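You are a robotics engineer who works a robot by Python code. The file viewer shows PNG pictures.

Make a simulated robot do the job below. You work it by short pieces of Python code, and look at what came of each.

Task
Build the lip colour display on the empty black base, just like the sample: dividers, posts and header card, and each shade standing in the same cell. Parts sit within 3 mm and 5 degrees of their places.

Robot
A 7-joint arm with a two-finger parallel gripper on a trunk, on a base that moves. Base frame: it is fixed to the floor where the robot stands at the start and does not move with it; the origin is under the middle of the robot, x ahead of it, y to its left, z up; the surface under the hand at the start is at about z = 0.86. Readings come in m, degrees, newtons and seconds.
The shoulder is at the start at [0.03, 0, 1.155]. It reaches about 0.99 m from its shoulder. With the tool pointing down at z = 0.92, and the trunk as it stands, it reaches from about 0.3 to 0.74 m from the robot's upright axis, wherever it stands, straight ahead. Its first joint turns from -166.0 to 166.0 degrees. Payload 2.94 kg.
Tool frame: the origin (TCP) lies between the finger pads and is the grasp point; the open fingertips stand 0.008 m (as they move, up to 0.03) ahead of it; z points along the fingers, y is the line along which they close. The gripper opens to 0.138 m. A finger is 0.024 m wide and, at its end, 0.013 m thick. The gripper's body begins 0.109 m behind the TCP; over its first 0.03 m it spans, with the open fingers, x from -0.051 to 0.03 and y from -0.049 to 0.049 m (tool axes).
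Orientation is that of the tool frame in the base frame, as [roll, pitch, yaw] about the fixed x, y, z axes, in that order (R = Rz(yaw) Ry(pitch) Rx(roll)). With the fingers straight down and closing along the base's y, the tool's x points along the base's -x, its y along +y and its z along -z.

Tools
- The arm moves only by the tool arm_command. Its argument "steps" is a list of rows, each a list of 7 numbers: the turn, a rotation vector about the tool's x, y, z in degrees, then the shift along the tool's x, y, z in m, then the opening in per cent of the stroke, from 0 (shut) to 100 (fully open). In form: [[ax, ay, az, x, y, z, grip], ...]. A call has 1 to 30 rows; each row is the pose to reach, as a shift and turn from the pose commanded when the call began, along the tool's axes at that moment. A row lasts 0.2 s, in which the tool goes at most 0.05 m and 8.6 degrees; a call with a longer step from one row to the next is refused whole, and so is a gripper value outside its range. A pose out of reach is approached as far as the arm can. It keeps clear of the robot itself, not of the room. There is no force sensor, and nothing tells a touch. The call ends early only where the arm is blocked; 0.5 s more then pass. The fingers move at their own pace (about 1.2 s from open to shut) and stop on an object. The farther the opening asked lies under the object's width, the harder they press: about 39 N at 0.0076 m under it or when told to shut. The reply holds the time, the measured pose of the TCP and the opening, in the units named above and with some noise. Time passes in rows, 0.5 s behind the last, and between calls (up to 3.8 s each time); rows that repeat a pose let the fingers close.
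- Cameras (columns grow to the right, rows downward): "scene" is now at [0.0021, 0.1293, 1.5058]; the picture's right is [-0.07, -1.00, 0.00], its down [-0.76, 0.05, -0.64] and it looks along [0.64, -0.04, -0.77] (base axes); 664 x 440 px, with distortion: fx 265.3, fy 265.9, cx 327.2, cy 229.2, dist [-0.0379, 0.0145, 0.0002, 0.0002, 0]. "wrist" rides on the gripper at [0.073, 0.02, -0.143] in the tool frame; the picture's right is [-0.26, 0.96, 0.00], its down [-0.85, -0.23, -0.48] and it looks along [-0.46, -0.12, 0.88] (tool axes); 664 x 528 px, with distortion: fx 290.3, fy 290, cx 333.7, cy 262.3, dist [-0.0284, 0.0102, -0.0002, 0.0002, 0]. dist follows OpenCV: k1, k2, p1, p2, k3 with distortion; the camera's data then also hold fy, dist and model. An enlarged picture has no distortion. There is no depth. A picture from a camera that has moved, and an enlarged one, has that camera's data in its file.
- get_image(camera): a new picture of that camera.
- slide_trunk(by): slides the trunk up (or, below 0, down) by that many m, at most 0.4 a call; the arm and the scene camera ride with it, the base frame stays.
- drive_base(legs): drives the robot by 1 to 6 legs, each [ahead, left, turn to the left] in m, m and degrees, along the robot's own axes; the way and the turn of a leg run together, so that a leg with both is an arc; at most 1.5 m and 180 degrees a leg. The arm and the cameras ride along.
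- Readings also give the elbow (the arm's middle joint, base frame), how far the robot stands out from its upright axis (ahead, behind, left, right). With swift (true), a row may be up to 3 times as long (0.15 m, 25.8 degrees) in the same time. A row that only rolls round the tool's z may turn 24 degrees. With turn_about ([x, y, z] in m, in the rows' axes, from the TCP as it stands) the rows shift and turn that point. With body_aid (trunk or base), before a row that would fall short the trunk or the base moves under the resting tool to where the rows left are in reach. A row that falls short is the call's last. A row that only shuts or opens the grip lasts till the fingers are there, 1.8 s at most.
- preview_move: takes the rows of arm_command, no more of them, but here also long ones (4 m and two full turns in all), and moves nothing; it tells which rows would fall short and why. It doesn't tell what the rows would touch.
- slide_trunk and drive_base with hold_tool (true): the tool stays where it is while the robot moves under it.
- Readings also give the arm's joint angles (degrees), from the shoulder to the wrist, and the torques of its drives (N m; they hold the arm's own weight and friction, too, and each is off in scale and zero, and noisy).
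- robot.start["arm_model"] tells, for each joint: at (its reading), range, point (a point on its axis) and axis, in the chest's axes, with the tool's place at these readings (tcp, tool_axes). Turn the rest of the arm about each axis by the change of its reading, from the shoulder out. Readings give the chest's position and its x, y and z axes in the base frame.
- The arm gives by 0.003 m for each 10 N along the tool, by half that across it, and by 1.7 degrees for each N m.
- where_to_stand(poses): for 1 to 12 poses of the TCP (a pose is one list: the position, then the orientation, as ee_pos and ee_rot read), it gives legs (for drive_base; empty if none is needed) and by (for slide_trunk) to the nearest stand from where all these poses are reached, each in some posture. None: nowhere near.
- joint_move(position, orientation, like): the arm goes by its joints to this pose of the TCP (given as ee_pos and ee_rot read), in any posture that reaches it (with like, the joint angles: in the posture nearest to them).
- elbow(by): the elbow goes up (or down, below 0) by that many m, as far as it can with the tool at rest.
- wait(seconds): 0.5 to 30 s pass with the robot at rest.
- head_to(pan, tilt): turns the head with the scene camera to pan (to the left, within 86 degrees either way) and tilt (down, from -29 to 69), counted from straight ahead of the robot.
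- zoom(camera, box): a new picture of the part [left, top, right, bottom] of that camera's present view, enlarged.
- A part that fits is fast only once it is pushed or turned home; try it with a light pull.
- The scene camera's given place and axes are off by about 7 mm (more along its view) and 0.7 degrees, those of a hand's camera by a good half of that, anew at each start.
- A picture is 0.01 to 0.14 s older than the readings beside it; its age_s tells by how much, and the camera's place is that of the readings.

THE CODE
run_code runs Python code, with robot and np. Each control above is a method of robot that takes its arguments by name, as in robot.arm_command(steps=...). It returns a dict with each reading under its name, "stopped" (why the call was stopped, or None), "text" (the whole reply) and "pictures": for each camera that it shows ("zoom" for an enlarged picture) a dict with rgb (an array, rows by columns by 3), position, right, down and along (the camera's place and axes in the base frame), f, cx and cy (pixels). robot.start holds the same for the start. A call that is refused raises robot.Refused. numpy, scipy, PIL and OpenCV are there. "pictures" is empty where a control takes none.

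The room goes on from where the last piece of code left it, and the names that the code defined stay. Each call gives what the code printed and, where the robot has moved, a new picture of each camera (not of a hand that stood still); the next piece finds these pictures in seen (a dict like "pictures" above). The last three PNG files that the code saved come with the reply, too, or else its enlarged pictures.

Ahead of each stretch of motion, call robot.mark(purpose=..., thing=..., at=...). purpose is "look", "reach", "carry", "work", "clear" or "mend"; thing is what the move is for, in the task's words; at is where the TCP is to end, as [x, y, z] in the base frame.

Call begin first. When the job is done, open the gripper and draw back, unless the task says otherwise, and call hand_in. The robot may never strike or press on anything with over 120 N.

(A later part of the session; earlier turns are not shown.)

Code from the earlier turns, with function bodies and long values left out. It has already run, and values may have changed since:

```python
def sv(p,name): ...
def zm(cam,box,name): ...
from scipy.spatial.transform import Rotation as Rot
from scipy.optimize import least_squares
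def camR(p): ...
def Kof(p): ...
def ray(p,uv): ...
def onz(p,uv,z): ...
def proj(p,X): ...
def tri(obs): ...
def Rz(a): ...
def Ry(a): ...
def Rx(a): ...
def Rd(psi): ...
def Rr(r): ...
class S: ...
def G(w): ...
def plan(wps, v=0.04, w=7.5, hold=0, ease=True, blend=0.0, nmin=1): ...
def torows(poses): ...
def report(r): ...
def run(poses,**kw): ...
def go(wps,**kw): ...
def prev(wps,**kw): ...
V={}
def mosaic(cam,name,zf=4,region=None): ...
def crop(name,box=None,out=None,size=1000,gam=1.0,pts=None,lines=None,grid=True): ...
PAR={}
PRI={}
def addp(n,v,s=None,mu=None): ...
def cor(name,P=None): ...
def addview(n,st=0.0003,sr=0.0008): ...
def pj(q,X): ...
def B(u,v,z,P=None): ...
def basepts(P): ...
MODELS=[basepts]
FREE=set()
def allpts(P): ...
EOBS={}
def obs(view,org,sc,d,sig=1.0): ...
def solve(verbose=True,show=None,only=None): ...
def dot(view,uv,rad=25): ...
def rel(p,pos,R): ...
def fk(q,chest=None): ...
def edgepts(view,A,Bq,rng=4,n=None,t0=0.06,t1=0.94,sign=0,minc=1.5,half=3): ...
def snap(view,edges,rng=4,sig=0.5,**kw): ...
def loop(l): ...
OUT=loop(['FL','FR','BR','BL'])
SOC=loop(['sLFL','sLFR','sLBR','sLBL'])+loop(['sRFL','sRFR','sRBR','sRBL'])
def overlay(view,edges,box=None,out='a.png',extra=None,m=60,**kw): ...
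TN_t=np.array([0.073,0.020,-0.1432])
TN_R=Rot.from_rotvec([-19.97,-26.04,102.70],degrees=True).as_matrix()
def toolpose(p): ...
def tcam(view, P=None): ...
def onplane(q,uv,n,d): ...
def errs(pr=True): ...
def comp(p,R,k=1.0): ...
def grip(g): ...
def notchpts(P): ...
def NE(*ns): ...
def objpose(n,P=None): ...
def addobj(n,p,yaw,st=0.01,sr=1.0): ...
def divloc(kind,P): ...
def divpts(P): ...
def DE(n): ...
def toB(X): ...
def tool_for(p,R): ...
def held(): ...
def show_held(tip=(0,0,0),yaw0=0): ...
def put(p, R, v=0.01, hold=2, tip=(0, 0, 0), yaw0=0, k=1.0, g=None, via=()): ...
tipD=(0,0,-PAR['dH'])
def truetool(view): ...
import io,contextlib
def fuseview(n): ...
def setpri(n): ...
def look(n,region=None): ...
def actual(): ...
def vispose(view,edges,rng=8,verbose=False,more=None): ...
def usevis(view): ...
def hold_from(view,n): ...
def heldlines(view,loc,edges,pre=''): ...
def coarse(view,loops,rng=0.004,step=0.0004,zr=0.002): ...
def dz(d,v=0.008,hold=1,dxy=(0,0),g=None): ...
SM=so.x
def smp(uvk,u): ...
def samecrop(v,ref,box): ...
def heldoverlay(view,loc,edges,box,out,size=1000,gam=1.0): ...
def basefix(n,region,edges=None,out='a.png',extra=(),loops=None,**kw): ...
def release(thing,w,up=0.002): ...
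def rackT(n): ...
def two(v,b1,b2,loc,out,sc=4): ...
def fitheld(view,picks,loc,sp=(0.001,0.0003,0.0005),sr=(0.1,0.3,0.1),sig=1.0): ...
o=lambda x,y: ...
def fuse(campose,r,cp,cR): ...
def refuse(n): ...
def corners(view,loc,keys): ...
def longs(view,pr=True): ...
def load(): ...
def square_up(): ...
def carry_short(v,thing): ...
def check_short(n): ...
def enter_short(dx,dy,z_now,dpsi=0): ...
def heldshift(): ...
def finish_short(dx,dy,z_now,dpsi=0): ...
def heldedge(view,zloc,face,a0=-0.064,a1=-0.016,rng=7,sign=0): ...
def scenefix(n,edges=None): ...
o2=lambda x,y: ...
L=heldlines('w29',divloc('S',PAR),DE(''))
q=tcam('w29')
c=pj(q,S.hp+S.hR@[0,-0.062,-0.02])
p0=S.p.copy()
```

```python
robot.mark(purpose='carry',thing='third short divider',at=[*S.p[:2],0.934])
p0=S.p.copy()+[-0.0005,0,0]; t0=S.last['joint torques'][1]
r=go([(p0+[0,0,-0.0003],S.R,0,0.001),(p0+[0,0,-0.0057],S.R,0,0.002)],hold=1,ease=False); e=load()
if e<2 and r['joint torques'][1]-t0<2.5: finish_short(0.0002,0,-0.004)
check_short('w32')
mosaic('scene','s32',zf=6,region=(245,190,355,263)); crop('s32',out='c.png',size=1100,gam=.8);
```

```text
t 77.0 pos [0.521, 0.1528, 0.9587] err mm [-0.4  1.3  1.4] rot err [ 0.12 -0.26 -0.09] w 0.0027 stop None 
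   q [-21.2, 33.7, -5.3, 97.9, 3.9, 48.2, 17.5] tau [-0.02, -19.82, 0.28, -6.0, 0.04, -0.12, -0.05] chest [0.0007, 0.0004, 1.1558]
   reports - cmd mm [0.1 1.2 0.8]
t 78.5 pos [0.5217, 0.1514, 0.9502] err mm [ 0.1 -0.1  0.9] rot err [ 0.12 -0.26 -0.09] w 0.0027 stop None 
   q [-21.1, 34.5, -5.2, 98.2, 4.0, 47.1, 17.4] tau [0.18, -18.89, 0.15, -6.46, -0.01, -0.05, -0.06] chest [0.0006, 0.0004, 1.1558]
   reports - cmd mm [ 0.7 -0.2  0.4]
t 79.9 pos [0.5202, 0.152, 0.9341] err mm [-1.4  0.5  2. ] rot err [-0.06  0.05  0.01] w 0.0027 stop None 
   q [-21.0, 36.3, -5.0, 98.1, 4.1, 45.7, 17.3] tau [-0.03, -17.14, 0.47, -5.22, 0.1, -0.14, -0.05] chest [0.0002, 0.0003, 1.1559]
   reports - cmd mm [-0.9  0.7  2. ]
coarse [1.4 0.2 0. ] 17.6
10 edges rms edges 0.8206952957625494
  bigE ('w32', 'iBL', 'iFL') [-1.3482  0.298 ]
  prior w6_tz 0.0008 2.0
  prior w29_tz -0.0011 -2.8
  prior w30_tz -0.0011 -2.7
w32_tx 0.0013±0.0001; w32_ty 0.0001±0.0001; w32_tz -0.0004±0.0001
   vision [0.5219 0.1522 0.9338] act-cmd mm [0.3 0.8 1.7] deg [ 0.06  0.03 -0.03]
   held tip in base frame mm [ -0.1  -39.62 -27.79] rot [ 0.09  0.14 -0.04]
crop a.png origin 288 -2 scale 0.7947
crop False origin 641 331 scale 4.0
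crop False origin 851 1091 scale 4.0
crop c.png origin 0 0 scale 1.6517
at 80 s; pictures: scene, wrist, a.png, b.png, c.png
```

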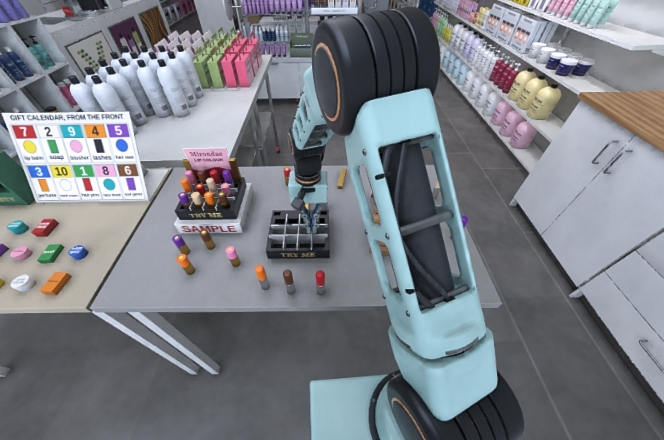

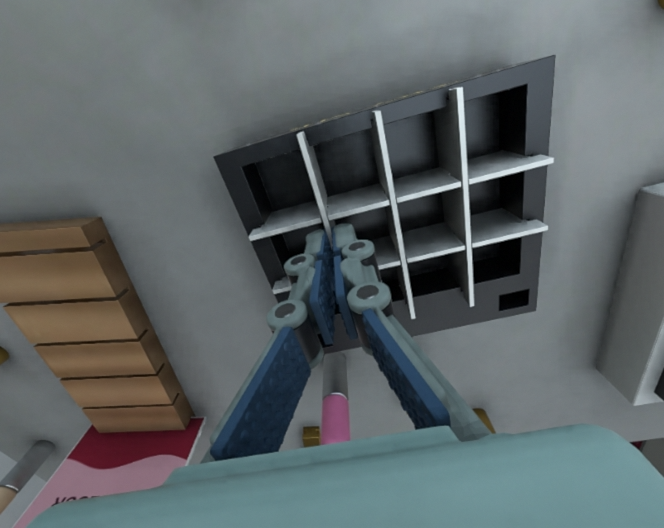

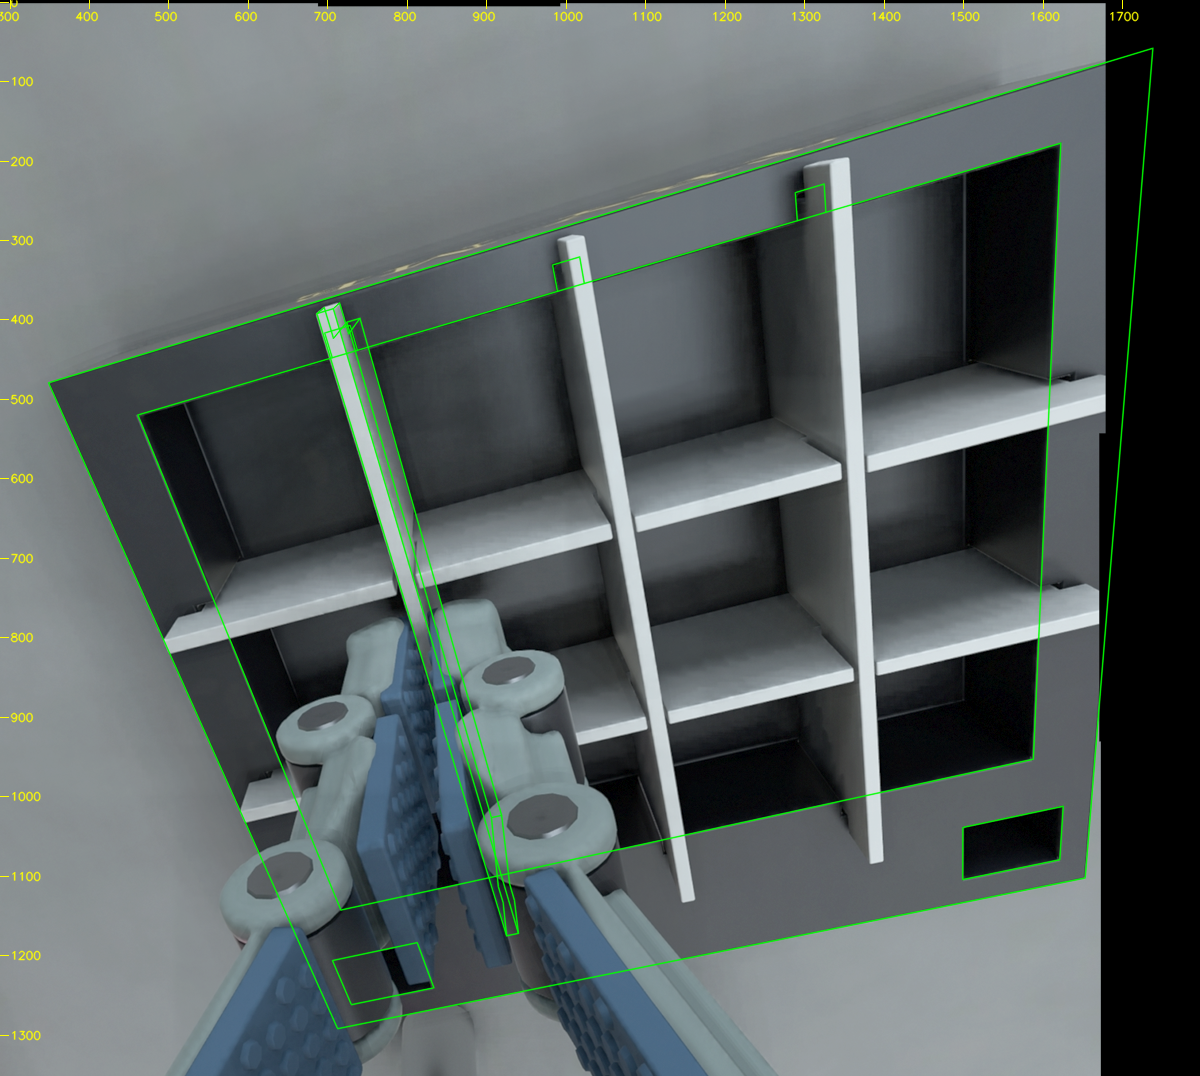

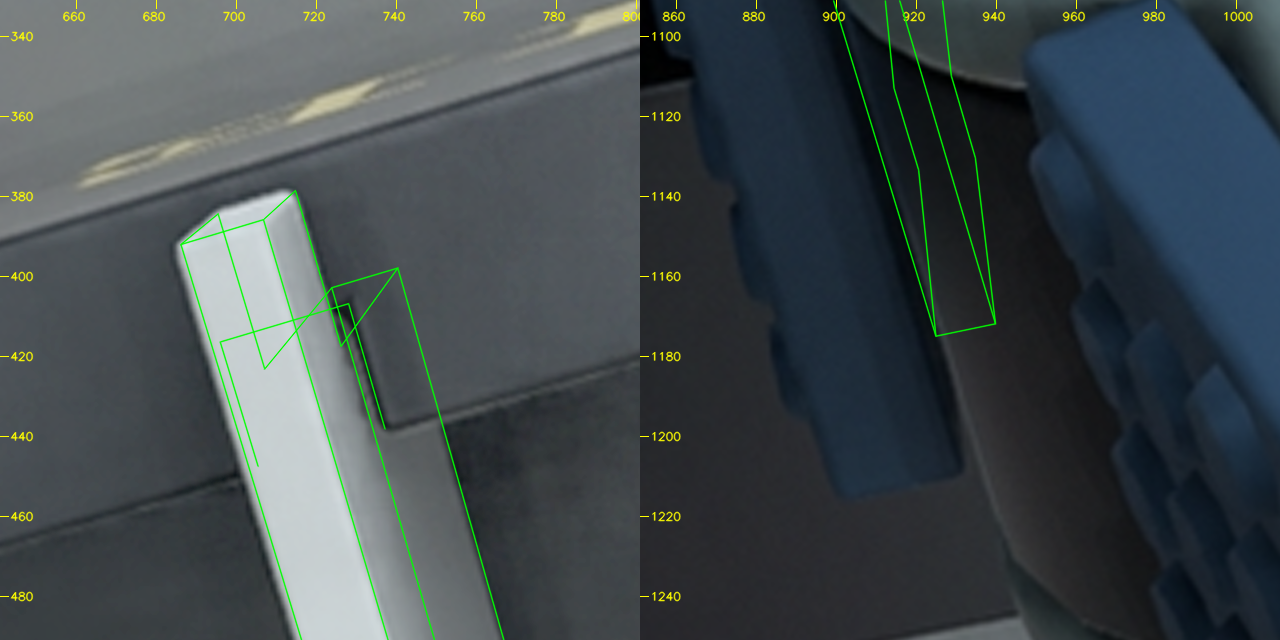

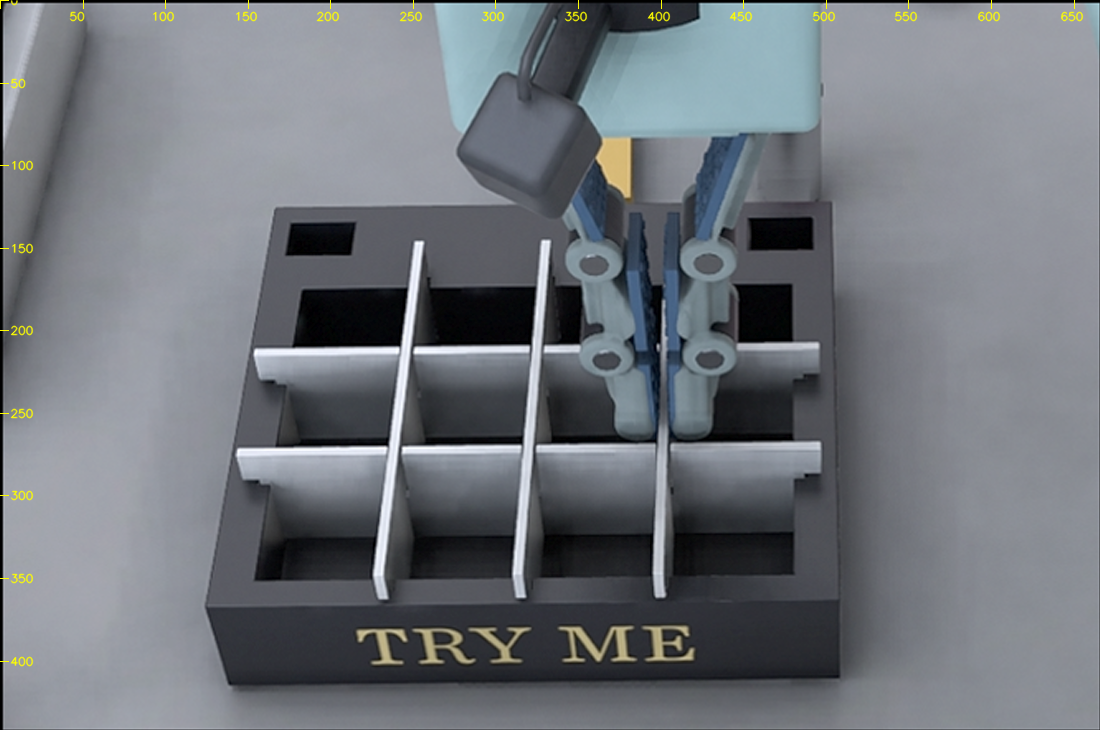

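```python
for v in ('w22','w27','w29','w30'):
    for k in [k for k in EOBS if k[0]==v]: del EOBS[k]
    for a in 'xyz': PAR[v+'_t'+a]=0; PAR[v+'_r'+a]=0
crop('w0',(1150,1250,1700,1680),out='a.png',size=1375)
crop('s0',(700,170,1100,430),out='b.png',size=1400)
crop('w10',(0,860,440,1140),out='c.png',size=1320);
```

```text
crop a.png origin 1150 1250 scale 2.5
crop b.png origin 700 170 scale 3.5
crop c.png origin 0 860 scale 3.0
at 80 s; pictures: a.png, b.png, c.png
```

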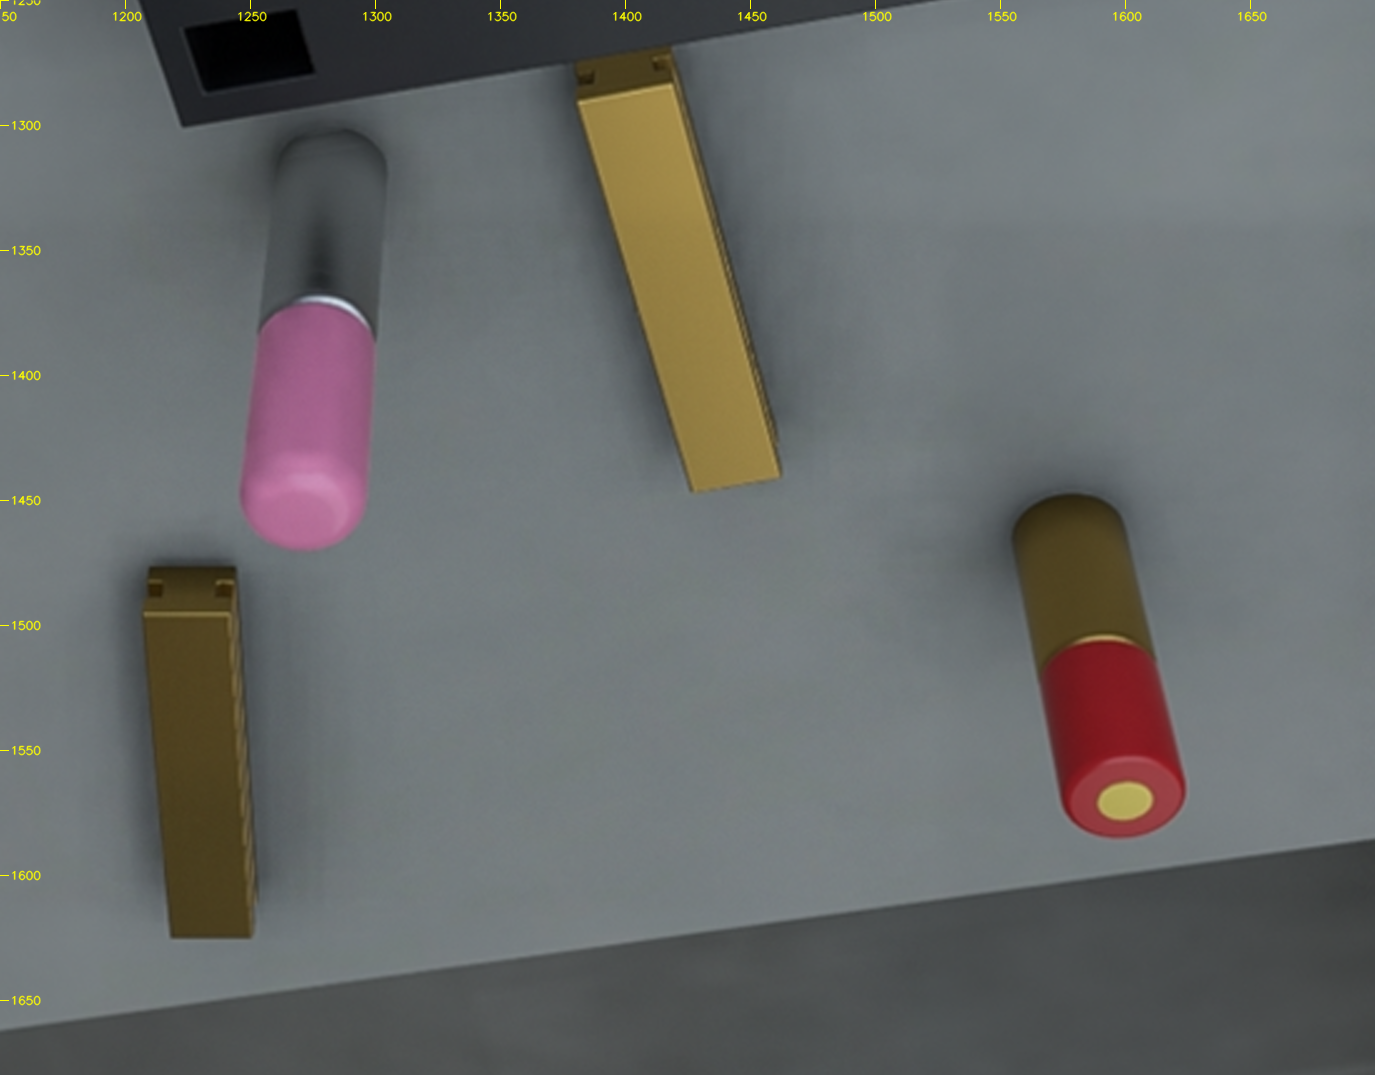

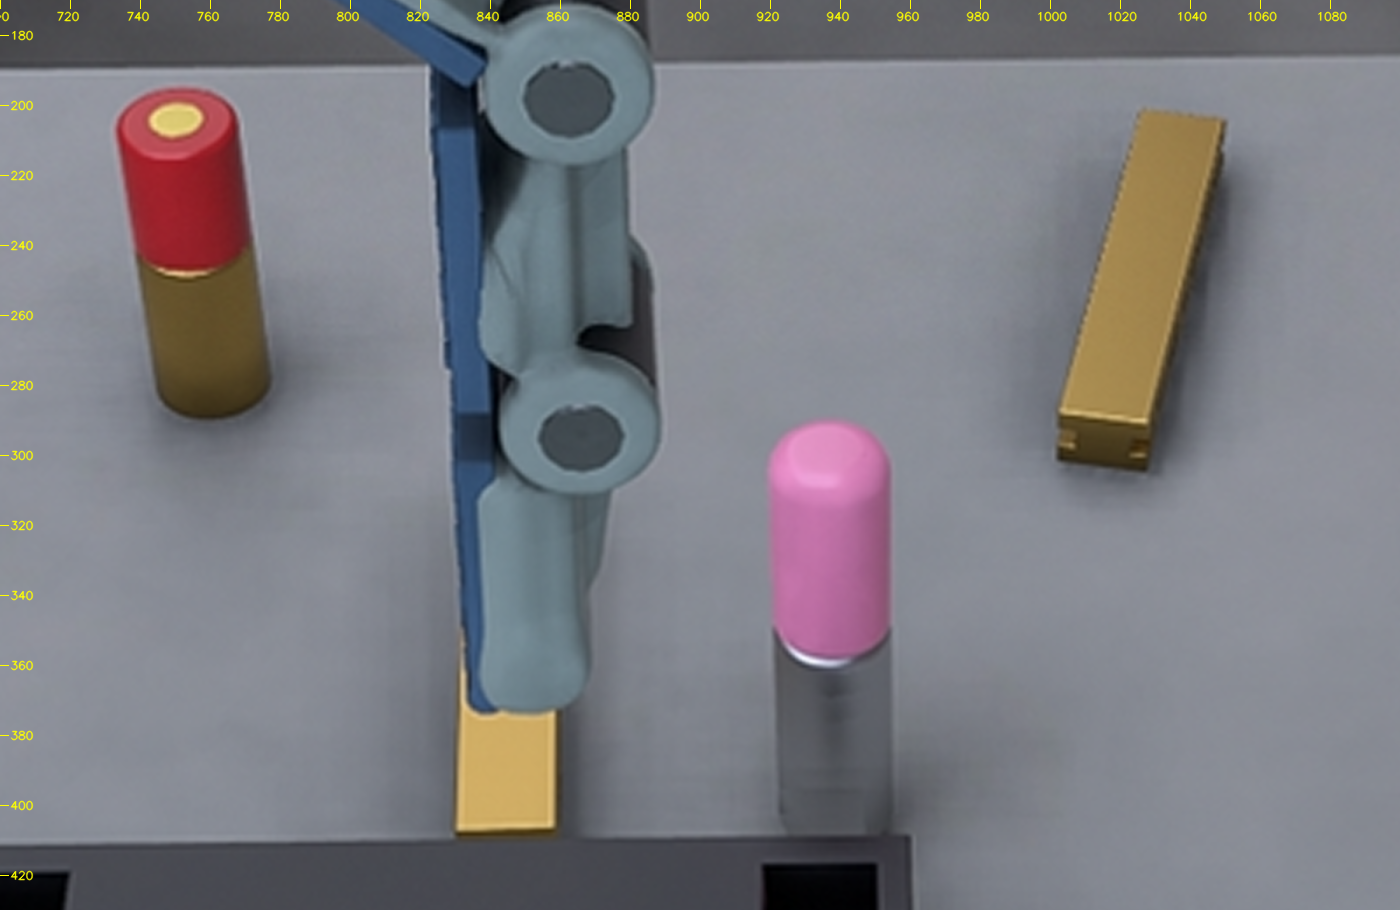

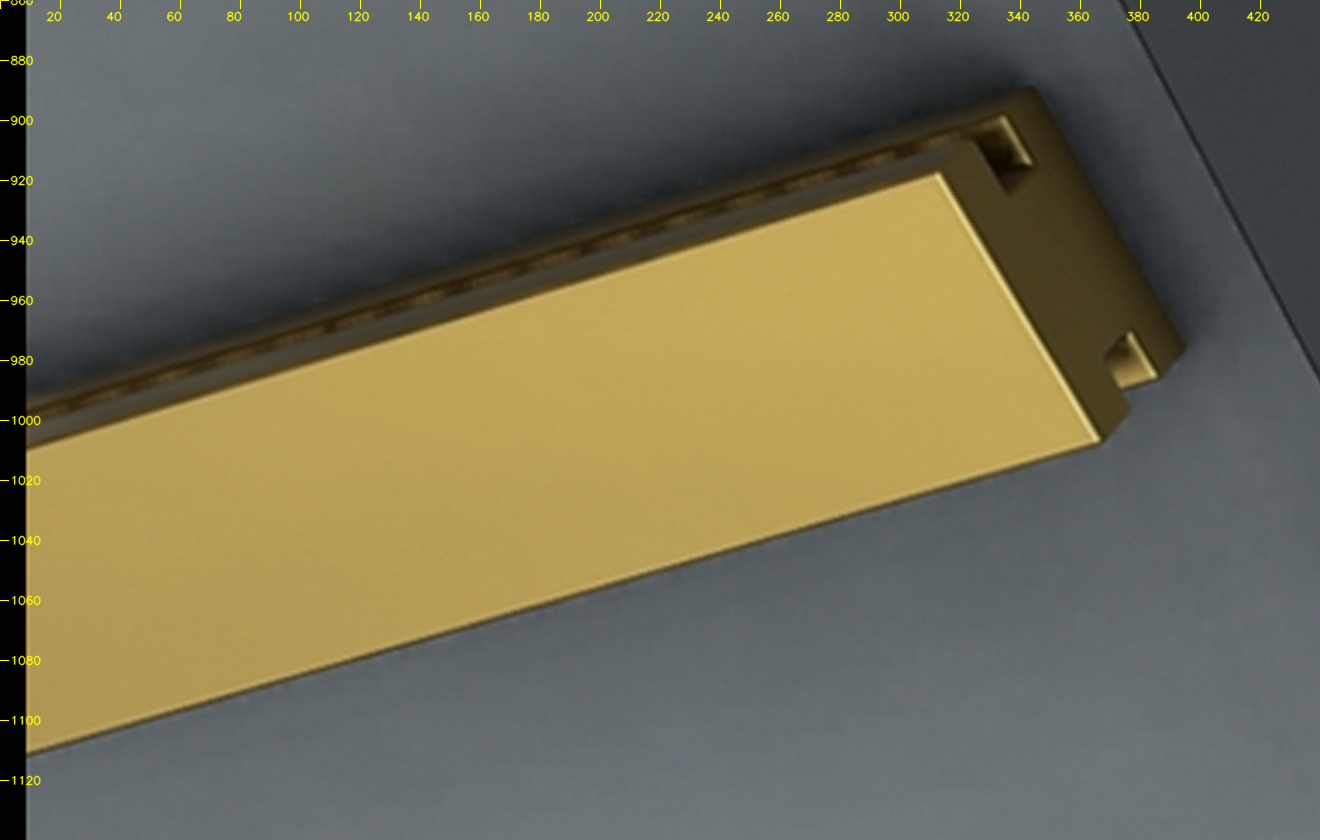

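```python
for n,v,s in [('pL',.11,.01),('pW',.010,.002),('pT',.007,.002),('ztab',.862,.01),('pgw',.002,.001),('pgd',.004,.001)]: addp(n,v,s)
def postloc(P):
    d={}
    for a,n in ((0,'N'),(P['pL'],'X')):
        for s,m in ((1,'L'),(-1,'R')):
            for t,k in ((1,'t'),(-1,'b')):
                d[n+m+k]=(a,s*P['pW'],t*P['pT']); d[n+m+k+'g']=(a,s*P['pW'],t*P['pgw']); d[n+m+k+'h']=(a,s*(P['pW']-P['pgd']),t*P['pgw'])
    return d
def postpts(P):
    d={}
    for n in ('P1','P2'):
        p=np.array([P[n+'.x'],P[n+'.y'],P['ztab']+P['pT']]); R=Rz(P[n+'.yaw'])
        for k,x in postloc(P).items(): d[n+k]=p+R@x
    return d
for n,x,y,a in (('P1',.652,.168,-2),('P2',.765,.037,-15)): addp(n+'.x',x,.05); addp(n+'.y',y,.05); addp(n+'.yaw',a,20)
MODELS.append(postpts)
obs('w0',(1150,1250),2.5,dict(P1NRt=(578,100),P1NLt=(674,83),P1XRt=(692,492),P1XLt=(782,477),P2NRt=(143,614),P2NLt=(232,614),P2NRb=(149,566),P2NLb=(236,566),P2XRt=(170,938),P2XLt=(253,938)),0.8)
obs('s0',(700,170),3.5,dict(P2NLt=(1059,410),P2NRt=(1150,420),P2NLb=(1057,461),P2NRb=(1147,471),P2XLt=(1142,109),P2XRt=(1226,119),P1NLt=(456,831),P1NRt=(556,829)),0.8)
obs('w10',(0,860),3,dict(P1NRt=(939,172),P1NLt=(1101,441),P1NRb=(1033,84),P1NLb=(1186,349),P1NRbg=(1004,116),P1NRbh=(1033,165),P1NRth=(1005,194),P1NLbg=(1159,378),P1NLbh=(1131,332),P1NLth=(1103,360),P1NLtg=(1131,408)),1.0)
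obs('w2',(750,1200),1,dict(P1NRt=(750,459),P1NLt=(768,489),P1XRt=(455,554),P1XLt=(484,583),P1NRb=(740,421),P1XRb=(459,517)),1.5)
solve(show=lambda n:n[0] in 'pPz' and n[:-2] not in FREE or n[:3] in('wri','bx','by','bya','bz'))
```

```text
rms pts 0.5449786429380501
rms edges 1.080385066473467
  big w1 fBR [-3.049  -0.2793]
  big w2 P1NRt [-6.2588 -2.0103]
  bigE ('w1b', 'FR', 'BR') [-1.7486 -1.6276]
  bigE ('s0', 'FR', 'BR') [-1.0667 -1.2921]
  bigE ('w4', 'FR', 'BR') [-2.1135 -2.3754]
  bigE ('s4', 'sRBL', 'sRFL') [-0.4783 -1.374 ]
  bigE ('w5', 'FR', 'BR') [-2.2632 -2.4632]
  bigE ('w13', 'iFL', 'iFR') [0.2338 1.4778]
  bigE ('w13', 'sRBL', 'sRFL') [-1.9606 -2.0353]
  bigE ('w15', 'FL', 'FR') [1.8491 1.5944]
  bigE ('w15', 'iBL', 'iFL') [-0.7328  1.5247]
  bigE ('w15', 'nF1Li', 'nF1L') [-1.5506 -1.4776]
  bigE ('w15', 'nB2Li', 'nB2L') [1.4108 1.6134]
  bigE ('w13', 'nF1Li', 'nF1L') [-1.5959 -1.5478]
  bigE ('w13', 'nF2L', 'nF2R') [-1.5022 -1.5331]
  bigE ('s15', 'sRBL', 'sRFL') [-0.5586 -1.498 ]
  bigE ('w16', 'sLFR', 'sLBR') [1.6948 0.9141]
  bigE ('w17', 'iBL', 'iFL') [-1.5525  0.6996]
  bigE ('w20', 'sRBR', 'sRBL') [-2.2176  0.2366]
  bigE ('w21', 'sRFL', 'sRFR') [-2.4901 -0.0335]
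  bigE ('w24', 'sRFL', 'sRFR') [-1.6854  0.0231]
  bigE ('w26', 'sRFR', 'sRBR') [-2.2414 -0.3648]
  prior w6_tz 0.00093 2.3
  prior w32_tx 0.00119 3.0
wrist_tx -0.0008±0.0002; wrist_rx 0.0020±0.0004; wrist_ty -0.0024±0.0011; wrist_ry 0.0027±0.0006; wrist_tz 0.0019±0.0021; wrist_rz 0.0020±0.0009; wrist_f -0.0001±0.0004; bx 0.5237±0.0002; by 0.1919±0.0002; byaw -3.3069±0.0572; bz 0.9029±0.0024; zt 0.8635±0.0024; zf 0.8743±0.0024; pL 0.1095±0.0003; pW 0.0096±0.0001; pT 0.0067±0.0001; ztab 0.8616±0.0024; pgw 0.0021±0.0001; pgd 0.0036±0.0001; P1.x 0.6496±0.0003; P1.y 0.1715±0.0002; P1.yaw -1.6690±0.1484; P2.x 0.7650±0.0005; P2.y 0.0423±0.0003; P2.yaw -15.3673±0.1828
at 80 s; pictures: none, as the robot has not moved
```

```python
ZT=PAR['ztab']; D=allpts(PAR); k=.7874; q=cor('s0')
LIP={}
for n,uv,h in [('purpleG',(150,432),.07),('orangeG',(168,510),.07),('brownG',(259,410),.07),('pinkG',(365,478),.07),('redG',(591,161),.07),('nudeG',(1165,336),.07),('orangeS',(483,550),.088),('brownS',(594,567),.088),('redS',(722,570),.088),('pinkS',(738,238),.088),('nudeS',(1202,192),.088),('purpleS',(1294,354),.088)]:
    LIP[n]=(D[n] if n in D else onz(q,np.array(uv)/k,ZT+h)).copy()
RAD={'G':0.0125,'S':0.0118}; HT={'G':0.070,'S':0.088}; CAP={'G':(0.041,0.066),'S':(0.05,0.078)}
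def tang(q,c,r,s,z):
    d=np.array(c[:2])-q['position'][:2]; L=np.linalg.norm(d); d/=L; nn=np.array([-d[1],d[0]]); sn=r/L
    return np.r_[np.array(c[:2])+r*(s*np.sqrt(1-sn**2)*nn-sn*d),z]
def lipedges(n,views,rng,zb=None,c=None):
    out=[]; kd=n[-1]; zb=ZT if zb is None else zb; c=LIP[n] if c is None else c
    for v in views:
        q=cor(v); H,W=V[v]['rgb'].shape[:2]
        if np.linalg.norm(c[:2]-q['position'][:2])<0.03: continue
        pair=[]
        for s in (1,-1):
            X=[tang(q,c,RAD[kd],s,zb+z) for z in CAP[kd]]
            if min((x-q['position'])@q['along'] for x in X)<0.05: continue
            A,Bq=pj(q,X[0]),pj(q,X[1])
            if not all(15<a[0]<W-15 and 15<a[1]<H-15 for a in (A,Bq)) or np.linalg.norm(A-Bq)<10: continue
            px=q['f']/((X[0]-q['position'])@q['along'])
            # the cap's colour has to show just inside
            m=pj(q,np.r_[c[:2],zb+np.mean(CAP[kd])]).astype(int); e=edgepts(v,A,Bq,rng=max(2,int(rng*px)),n=10,minc=2.5,half=2)
            if e is not None: pair.append((v,s,e))
        if len(pair)==2: out+=pair
    return out
def fitlip(n,views,pr=True):
    kd=n[-1]; r=RAD[kd]
    for rng in (0.004,0.0015):
        E=lipedges(n,views,rng); C={v:cor(v) for v in views}; c0=LIP[n].copy()
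        def f(x):
            o=[]
            for v,s,e in E:
                q=C[v]; A,Bq=[pj(q,tang(q,x,x[2],s,ZT+z)) for z in CAP[kd]]; t=(Bq-A)/np.linalg.norm(Bq-A); px=q['f']/((c0-q['position'])@q['along'])
                o.append(np.mean((e-A)@[-t[1],t[0]])/px/0.0003)
            return np.r_[o,(x[:2]-c0[:2])/0.004,(x[2]-r)/0.001]
        so=least_squares(f,[*c0[:2],r],x_scale=1e-3,loss='cauchy'); LIP[n][:2]=so.x[:2]
    sd=np.sqrt(np.diag(np.linalg.inv(so.jac.T@so.jac)))
    if pr: print(n,so.x.round(4),'sd',(sd*1000).round(1),[(E[i][0],round((so.fun[i]+so.fun[i+1])*.15,1)) for i in range(0,len(E),2)])
for n in LIP: fitlip(n,['w0','w1b','w2','w4','w7','w9','w13','s0','s2'])
def liplines(n,q,c=None,zb=None):
    kd=n[-1]; c=LIP[n] if c is None else c; zb=ZT if zb is None else zb; L=[]
    for z,r in ((0,RAD[kd]),(HT[kd],RAD[kd]*(0.92 if kd=='G' else .5))):
        P=[np.r_[c[:2]+r*np.array([np.cos(a),np.sin(a)]),zb+z] for a in np.linspace(0,2*np.pi,25)]; L+=list(zip(P,P[1:]))
    for s in (1,-1): L.append((tang(q,c,RAD[kd],s,zb),tang(q,c,RAD[kd],s,zb+HT[kd]-0.005)))
    return L
overlay('s0',sum([liplines(n,cor('s0')) for n in LIP],[]),size=1600,out='a.png');
```

```text
purpleG [0.5047 0.5417 0.0125] sd [0.7 0.7 0.1] [('w0', np.float64(0.0)), ('s0', np.float64(-0.0))]
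orangeG [0.4337 0.5082 0.0126] sd [0.5 0.6 0.1] [('w0', np.float64(0.0)), ('s0', np.float64(-0.0))]
brownG [0.5192 0.4671 0.0122] sd [1.6 1.1 0.3] [('w0', np.float64(-0.2)), ('s0', np.float64(0.0))]
pinkG [0.4518 0.3796 0.0127] sd [0.2 0.2 0.1] [('w0', np.float64(-0.1)), ('w1b', np.float64(-0.0)), ('w4', np.float64(0.1)), ('s0', np.float64(0.1))]
redG [0.8073 0.2338 0.0125] sd [1.  0.2 0.1] [('w0', np.float64(0.1)), ('w1b', np.float64(0.1)), ('s0', np.float64(-0.1))]
nudeG [ 0.5467 -0.2195  0.0128] sd [0.3 0.3 0.1] [('w0', np.float64(0.0)), ('w2', np.float64(-0.0)), ('s0', np.float64(-0.0)), ('s2', np.float64(0.0))]
orangeS [0.3699 0.2867 0.0113] sd [0.2 0.2 0.1] [('w0', np.float64(-0.2)), ('w1b', np.float64(0.1)), ('w4', np.float64(-0.1)), ('s0', np.float64(0.1))]
brownS [0.3515 0.2161 0.0112] sd [0.4 0.2 0.2] [('w0', np.float64(0.1)), ('w4', np.float64(-0.1)), ('s0', np.float64(-0.0))]
redS [0.3481 0.1356 0.0114] sd [4.  0.2 0.2] [('s0', np.float64(-0.0))]
pinkS [0.6637 0.1061 0.0114] sd [0.4 0.2 0.2] [('w0', np.float64(0.1)), ('w1b', np.float64(-0.1)), ('w2', np.float64(0.1)), ('s0', np.float64(-0.1))]
nudeS [ 0.6964 -0.2989  0.0115] sd [3.4 2.1 0.2] [('s0', np.float64(-0.0)), ('s2', np.float64(0.0))]
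purpleS [ 0.4996 -0.2971  0.0113] sd [0.5 0.7 0.2] [('w0', np.float64(0.0)), ('s0', np.float64(0.0))]
crop a.png origin 109 134 scale 0.9919
at 80 s; pictures: a.png
```

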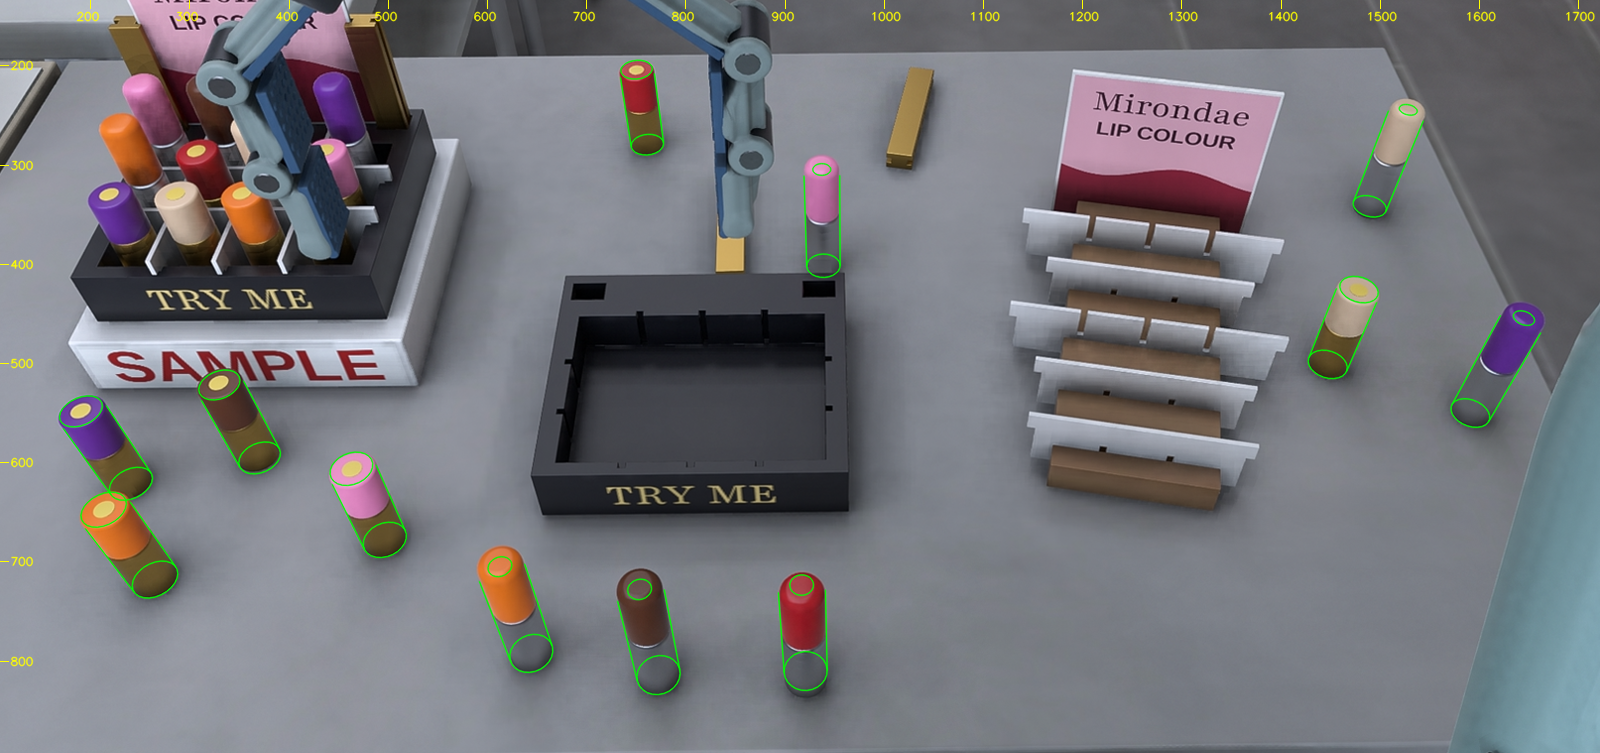

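```python
HT['S']=0.092; RAD['S']=0.0114; RAD['G']=0.0126; CAP['S']=(0.052,0.080)
for n in ('redS','nudeS'):
    LIP[n]=onz(cor('s0'),np.array(dict(redS=(722,570),nudeS=(1202,192))[n])/.7874,ZT+0.0915); print(n,LIP[n])
print([ (n,(onz(cor('s0'),np.array(uv)/.7874,ZT+0.0915)-LIP[n])[:2].round(4)) for n,uv in (('orangeS',(483,550)),('brownS',(594,567)),('pinkS',(738,238)),('purpleS',(1294,354)))])
def intool(sv,wv):
    q=cor(sv); tp,tR=truetool(wv); R=tR.T@q['R']; q=dict(q); q.update(position=tR.T@(q['position']-tp),R=R,right=R[:,0],down=R[:,1],along=R[:,2]); return q
print('box corner',tri([(intool('s2','w2'),np.array((271,343))/1.3906),(intool('s6','w6'),np.array((262,148))/1.6517),(intool('s3','w3'),np.array((295,28))/1.6393),(intool('s4','w4'),np.array((253,33))/1.6517)]))
print('body corner',tri([(intool('s2','w2'),np.array((334,424))/1.3906),(intool('s6','w6'),np.array((346,247))/1.6517),(intool('s3','w3'),np.array((364,120))/1.6393)]))
for uv in [(667,305),(717,361),(800,288),(750,236)]: print('cam',onplane(intool('s2','w2'),np.array(uv)/1.3906,(0,1,0),0.03))
def tipz(w): return float(np.interp(w,[0,0.02,0.04,0.138],[0.029,0.029,0.0285,0.008]))
def boxpts(lo,hi,st=0.003):
    ax=[np.linspace(a,b,max(2,int((b-a)/st)+1)) for a,b in zip(lo,hi)]; g=np.stack(np.meshgrid(*ax,indexing='ij'),-1).reshape(-1,3)
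    return g[np.any((g==np.array(lo))|(g==np.array(hi)),axis=1)]
_HM={}
def hand(w):
    w=round(w,4)
    if w in _HM: return _HM[w]
    t=tipz(w); h=w/2; parts={}; F=[]
    for s in (1,-1):
        f=[boxpts((-.012,h,t-.034),(.012,h+.013,t),.002),boxpts((-.012,h,t-.08),(.012,h+.019,t-.034))]
        for yc,zc in ((h+.0137,t-.04),(h+.015,t-.08)):
            f.append(np.array([(x,yc+.0088*np.cos(a),zc+.0088*np.sin(a)) for x in np.linspace(-.0135,.0135,7) for a in np.linspace(0,6.28,20)]))
        f.append(np.array([(x,(h+.015)*(1-u)+.028*u+d,(t-.08)*(1-u)-.112*u) for x in (-.012,0,.012) for d in (-.009,.009) for u in np.linspace(0,1,20)]))
        F.append(np.vstack(f)*[1,s,1])
    parts['fingers']=np.vstack(F); parts['body']=boxpts((-.031,-.049,-.18),(.031,.049,-.109),.005); parts['box']=boxpts((-.051,-.03,-.18),(-.03,.03,-.12),.005)
    parts['cam']=TN_t+boxpts((-.018,-.018,-.035),(.018,.018,.003),.004)@TN_R.T
    parts['wrist']=np.array([(.045*np.cos(a),.045*np.sin(a),z) for a in np.linspace(0,6.28,24) for z in np.linspace(-.32,-.18,10)])
    _HM[w]=parts; return parts
def sd_box(X,c,R,h):
    d=np.abs((X-c)@R)-h; return np.linalg.norm(np.maximum(d,0),axis=1)+np.minimum(d.max(1),0)
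def sd_cyl(X,c,r,z0,z1):
    d=np.c_[np.linalg.norm(X[:,:2]-c[:2],axis=1)-r,np.abs(X[:,2]-(z0+z1)/2)-(z1-z0)/2]; return np.linalg.norm(np.maximum(d,0),axis=1)+np.minimum(d.max(1),0)
OB={}
def setlip(n,c,z0): OB[n]=lambda X,c=np.array(c),z0=z0,kd=n[-1]:sd_cyl(X,c,RAD[kd],z0,z0+HT[kd])
def setbox(n,c,yaw,h): OB[n]=lambda X,c=np.array(c),R=Rz(yaw),h=np.array(h):sd_box(X,c,R,h)
for n in LIP: setlip(n,LIP[n],ZT)
OB['table']=lambda X:X[:,2]-ZT
bz=PAR['bz']; by_=PAR['byaw']
setbox('base',B(0.014,0,bz-0.02),by_,(0.082,0.092,0.02))
for i,u in enumerate((-.02,.02)): setbox('L%d'%i,B(u,0,bz+0.006),by_,(0.002,0.087,0.0065))
for i,v in enumerate((-.04,0,.04)): setbox('S%d'%i,B(0,v,bz+0.006),by_,(0.067,0.002,0.0065))
setbox('rack',(0.573,-0.098,ZT+0.011),-14.7,(0.13,0.05,0.011)); setbox('card',(0.682,-0.1265,0.93),-15,(0.002,0.068,0.0635))
setbox('sample',SM[:3]+Rz(SM[3])@[0.014,0,-0.02],SM[3],(0.095,0.105,0.065)); setbox('samplecard',SM[:3]+Rz(SM[3])@[0.081,0,0.062],SM[3],(0.008,0.086,0.064)); setbox('samplelips',SM[:3]+[0,0,0.033],SM[3],(0.055,0.075,0.034))
def clear(poses,skip=(),extra=None,top=4,wfix=None):
    best={}
    for i,(p,R,g) in enumerate(poses):
        parts=dict(hand(wfix if wfix is not None else g/100*0.138))
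        if extra is not None: parts['held']=extra
        for pn,X in parts.items():
            W=p+X@R.T
            for n,f in OB.items():
                if n in skip or (pn,n) in skip: continue
                d=f(W).min()
                if d<best.get((pn,n),(9,))[0]: best[(pn,n)]=(d,i)
    out=sorted(best.items(),key=lambda a:a[1][0])[:top]; print('clear mm:',[(k,round(float(d)*1000,1),i) for k,(d,i) in out]); return out[0][1][0]
def postgrasp(n,al,along=0.022,gap=0.002):
    R=Rz(PAR[n+'.yaw'])@Ry(-al)@Rd(180); a=np.radians(al)
    tip=np.array([PAR[n+'.x'],PAR[n+'.y'],ZT+gap+0.012*np.sin(a)])+Rz(PAR[n+'.yaw'])[:,0]*along
    return tip-0.029*R[:,2],R
for n in ('P1','P2'):
    for al in (30,35,40,45):
        p,R=postgrasp(n,al,0.025); print(n,al,p,end=' '); clear([(p,R,G(0.032))],skip=['table'])
print(R)
```

```text
redS [0.3456 0.1355 0.9531]
nudeS [ 0.6925 -0.2952  0.9531]
[('orangeS', array([ 0.0013, -0.001 ])), ('brownS', array([ 0.0021, -0.0009])), ('pinkS', array([-0.0021, -0.0001])), ('purpleS', array([0.0005, 0.002 ]))]
box corner (array([-0.0504,  0.0212, -0.1278]), [np.float64(0.0007840466965366091), np.float64(0.002371383101968946), np.float64(0.0009372143691886253), np.float64(0.0016840073008210698)])
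body corner (array([-0.0294,  0.0484, -0.1204]), [np.float64(0.0005716722958733693), np.float64(0.0006487788535520248), np.float64(0.00017347456428883353)])
cam [ 0.0576  0.03   -0.1597]
cam [ 0.0764  0.03   -0.1426]
cam [ 0.0911  0.03   -0.1693]
cam [ 0.0731  0.03   -0.1842]
P1 30 [0.6601 0.1712 0.8947] clear mm: [(('fingers', 'pinkS'), 15.0, 0), (('fingers', 'base'), 18.8, 0), (('fingers', 'S1'), 37.1, 0), (('fingers', 'S0'), 37.7, 0)]
P1 35 [0.6579 0.1712 0.8942] clear mm: [(('fingers', 'base'), 14.3, 0), (('fingers', 'pinkS'), 15.2, 0), (('fingers', 'S1'), 30.5, 0), (('fingers', 'S0'), 30.8, 0)]
P1 40 [0.6559 0.1713 0.8935] clear mm: [(('fingers', 'base'), 9.7, 0), (('fingers', 'pinkS'), 15.8, 0), (('fingers', 'S0'), 23.8, 0), (('fingers', 'S1'), 23.9, 0)]
P1 45 [0.6541 0.1713 0.8925] clear mm: [(('fingers', 'base'), 5.2, 0), (('fingers', 'pinkS'), 16.6, 0), (('fingers', 'S0'), 16.7, 0), (('fingers', 'S1'), 17.7, 0)]
P2 30 [0.7751 0.0395 0.8947] clear mm: [(('box', 'pinkS'), 21.9, 0), (('body', 'pinkS'), 38.0, 0), (('fingers', 'pinkS'), 57.0, 0), (('body', 'card'), 67.8, 0)]
P2 35 [0.773  0.0401 0.8942] clear mm: [(('box', 'pinkS'), 9.8, 0), (('body', 'pinkS'), 26.3, 0), (('fingers', 'pinkS'), 45.3, 0), (('wrist', 'pinkS'), 65.3, 0)]
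P2 40 [0.7711 0.0406 0.8935] clear mm: [(('box', 'pinkS'), -0.9, 0), (('body', 'pinkS'), 14.5, 0), (('fingers', 'pinkS'), 33.6, 0), (('wrist', 'pinkS'), 55.0, 0)]
P2 45 [0.7693 0.0411 0.8925] clear mm: [(('box', 'pinkS'), -6.4, 0), (('body', 'pinkS'), 2.0, 0), (('fingers', 'pinkS'), 22.2, 0), (('wrist', 'pinkS'), 47.1, 0)]
[[ 0.6818 -0.265   0.6818]
 [-0.1874 -0.9642 -0.1874]
 [ 0.7071 -0.     -0.7071]]
at 80 s; pictures: none, as the robot has not moved
```

```python
RB=Rz(PAR['byaw'])
def Rl(yaw,lean,psi): return Rz(yaw)@Ry(-lean)@Rd(psi)
pg,Rg=postgrasp('P1',35,0.025); yw=PAR['P1.yaw']; g=G(0.034)
p0=S.p.copy()
W1=[(p0+[0,0,0.03],S.R,G(0.016),0.025),(p0+[0.01,0,0.055],Rl(yw,3,15),G(0.02)),((0.58,0.16,0.995),Rl(yw,15,90),g),(pg+[-0.005,0,0.065],Rl(yw,32,165),g),(pg+[0,0,0.04],Rg,g,0.02)]
P=plan(W1,w=8.2,hold=2); print(len(P)); clear(P[3:],skip=['table'])
hp=Rg.T@(np.array([PAR['P1.x'],PAR['P1.y'],ZT+PAR['pT']])-pg); hR=Rg.T@Rz(yw); print(hp)
RP=RB@Ry(90)@Rx(180)
tR=RP@hR.T; print(Rot.from_matrix(tR@Rl(PAR['byaw'],55,0).T).as_rotvec(degrees=True))
for s in (1,-1):
  for zb in (0.005,-0.028):
    tp=B(PAR['su'],s*PAR['sv'],PAR['bz']+zb+PAR['pL'])-tR@hp; print(tp,end=' '); clear([(tp,tR,G(0.034))])
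tp=B(PAR['su'],PAR['sv'],PAR['bz']-0.028+PAR['pL'])-tR@hp
print(robot.preview_move(steps=torows([P[8],P[16],P[-1],(pg,Rg,g),(pg+[0,0,0.08],Rg,g),((0.6,0.22,1.02),Rl(yw,45,90),g),(tp+[0,0,0.04],tR,g),(tp,tR,g)]))['text'])
```

```text
28
clear mm: [(('fingers', 'pinkS'), 14.0, 21), (('fingers', 'S0'), 27.0, 14), (('fingers', 'base'), 28.8, 17), (('fingers', 'S1'), 38.0, 14)]
[-0.0217 -0.      0.0164]
[ 0. -0.  0.]
[0.583  0.2635 1.009 ] clear mm: [(('cam', 'orangeS'), 61.0, 0), (('fingers', 'S2'), 67.6, 0), (('fingers', 'sample'), 72.0, 0), (('fingers', 'base'), 79.9, 0)]
[0.583  0.2635 0.976 ] clear mm: [(('cam', 'orangeS'), 28.3, 0), (('fingers', 'S2'), 34.8, 0), (('fingers', 'base'), 46.9, 0), (('fingers', 'S1'), 55.1, 0)]
[0.5743 0.114  1.009 ] clear mm: [(('cam', 'redS'), 64.2, 0), (('fingers', 'S0'), 67.6, 0), (('fingers', 'pinkS'), 68.6, 0), (('fingers', 'base'), 79.9, 0)]
[0.5743 0.114  0.976 ] clear mm: [(('cam', 'redS'), 34.5, 0), (('fingers', 'S0'), 34.8, 0), (('fingers', 'base'), 46.9, 0), (('fingers', 'pinkS'), 52.1, 0)]
every row is in reach
at 80 s; pictures: scene, wrist
```

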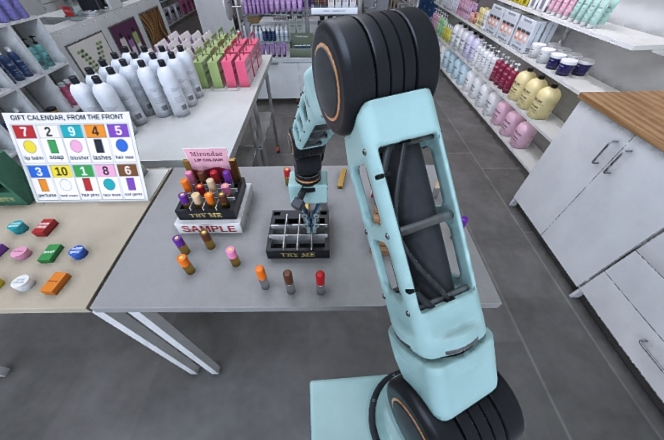

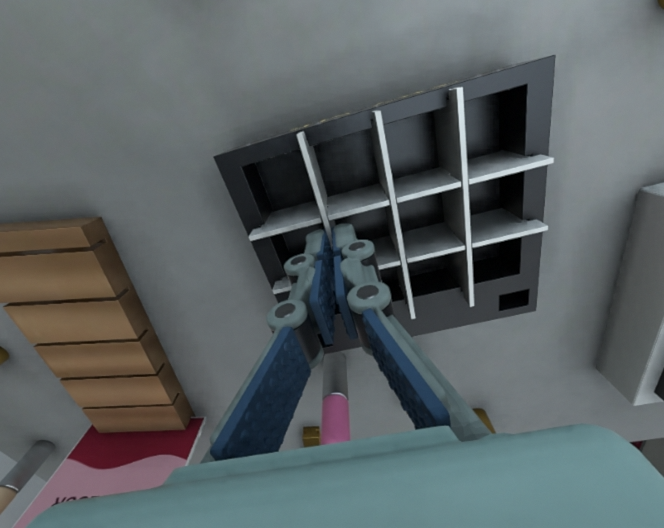

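```python
def torows(poses):
    rows=[]; last=np.zeros(3)
    for p,R,g in poses:
        rv=np.degrees(Rot.from_matrix(S.R.T@R).as_rotvec()); n=np.linalg.norm(rv)
        if n>90:
            alt=rv*(1-360/n)
            if np.linalg.norm(alt-last)<np.linalg.norm(rv-last): rv=alt
        last=rv; rows.append([*rv.tolist(),*(S.R.T@(p-S.p)).tolist(),float(g)])
    return rows
release('third short divider',0.016)
robot.mark(purpose='reach',thing='post',at=pg.tolist())
r=go(W1,w=8.2,hold=2); errs()
look('w33'); crop('w33',size=1300,out='a.png');
```

```text
t 80.8 pos [0.5198, 0.152, 0.934] err mm [-1.8  0.5 -0.1] rot err [-0.06  0.05  0.01] w 0.0158 stop None 
   q [-21.0, 36.2, -5.0, 98.2, 4.1, 45.7, 17.3] tau [-0.07, -19.89, 0.31, -5.93, 0.02, -0.14, -0.04] chest [0.0006, 0.0004, 1.1558]
t 86.5 pos [0.6581, 0.1719, 0.9358] err mm [0.2 0.7 1.6] rot err [-0.08 -0.1  -0.19] w 0.0331 stop None 
   q [-19.5, 40.1, 1.5, 101.0, -67.1, 14.7, -95.5] tau [-0.06, -20.99, 0.74, -6.55, -0.17, -0.16, -0.04] chest [0.0002, 0.0009, 1.155]
   actual [0.658  0.1723 0.9347] rot vs down [  0.05  35.12 178.22] act-cmd mm [0.1 1.1 0.5] deg [-0.04 -0.12 -0.14]
crop a.png origin 0 0 scale 0.4795
at 87 s; pictures: scene, wrist, a.png
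```

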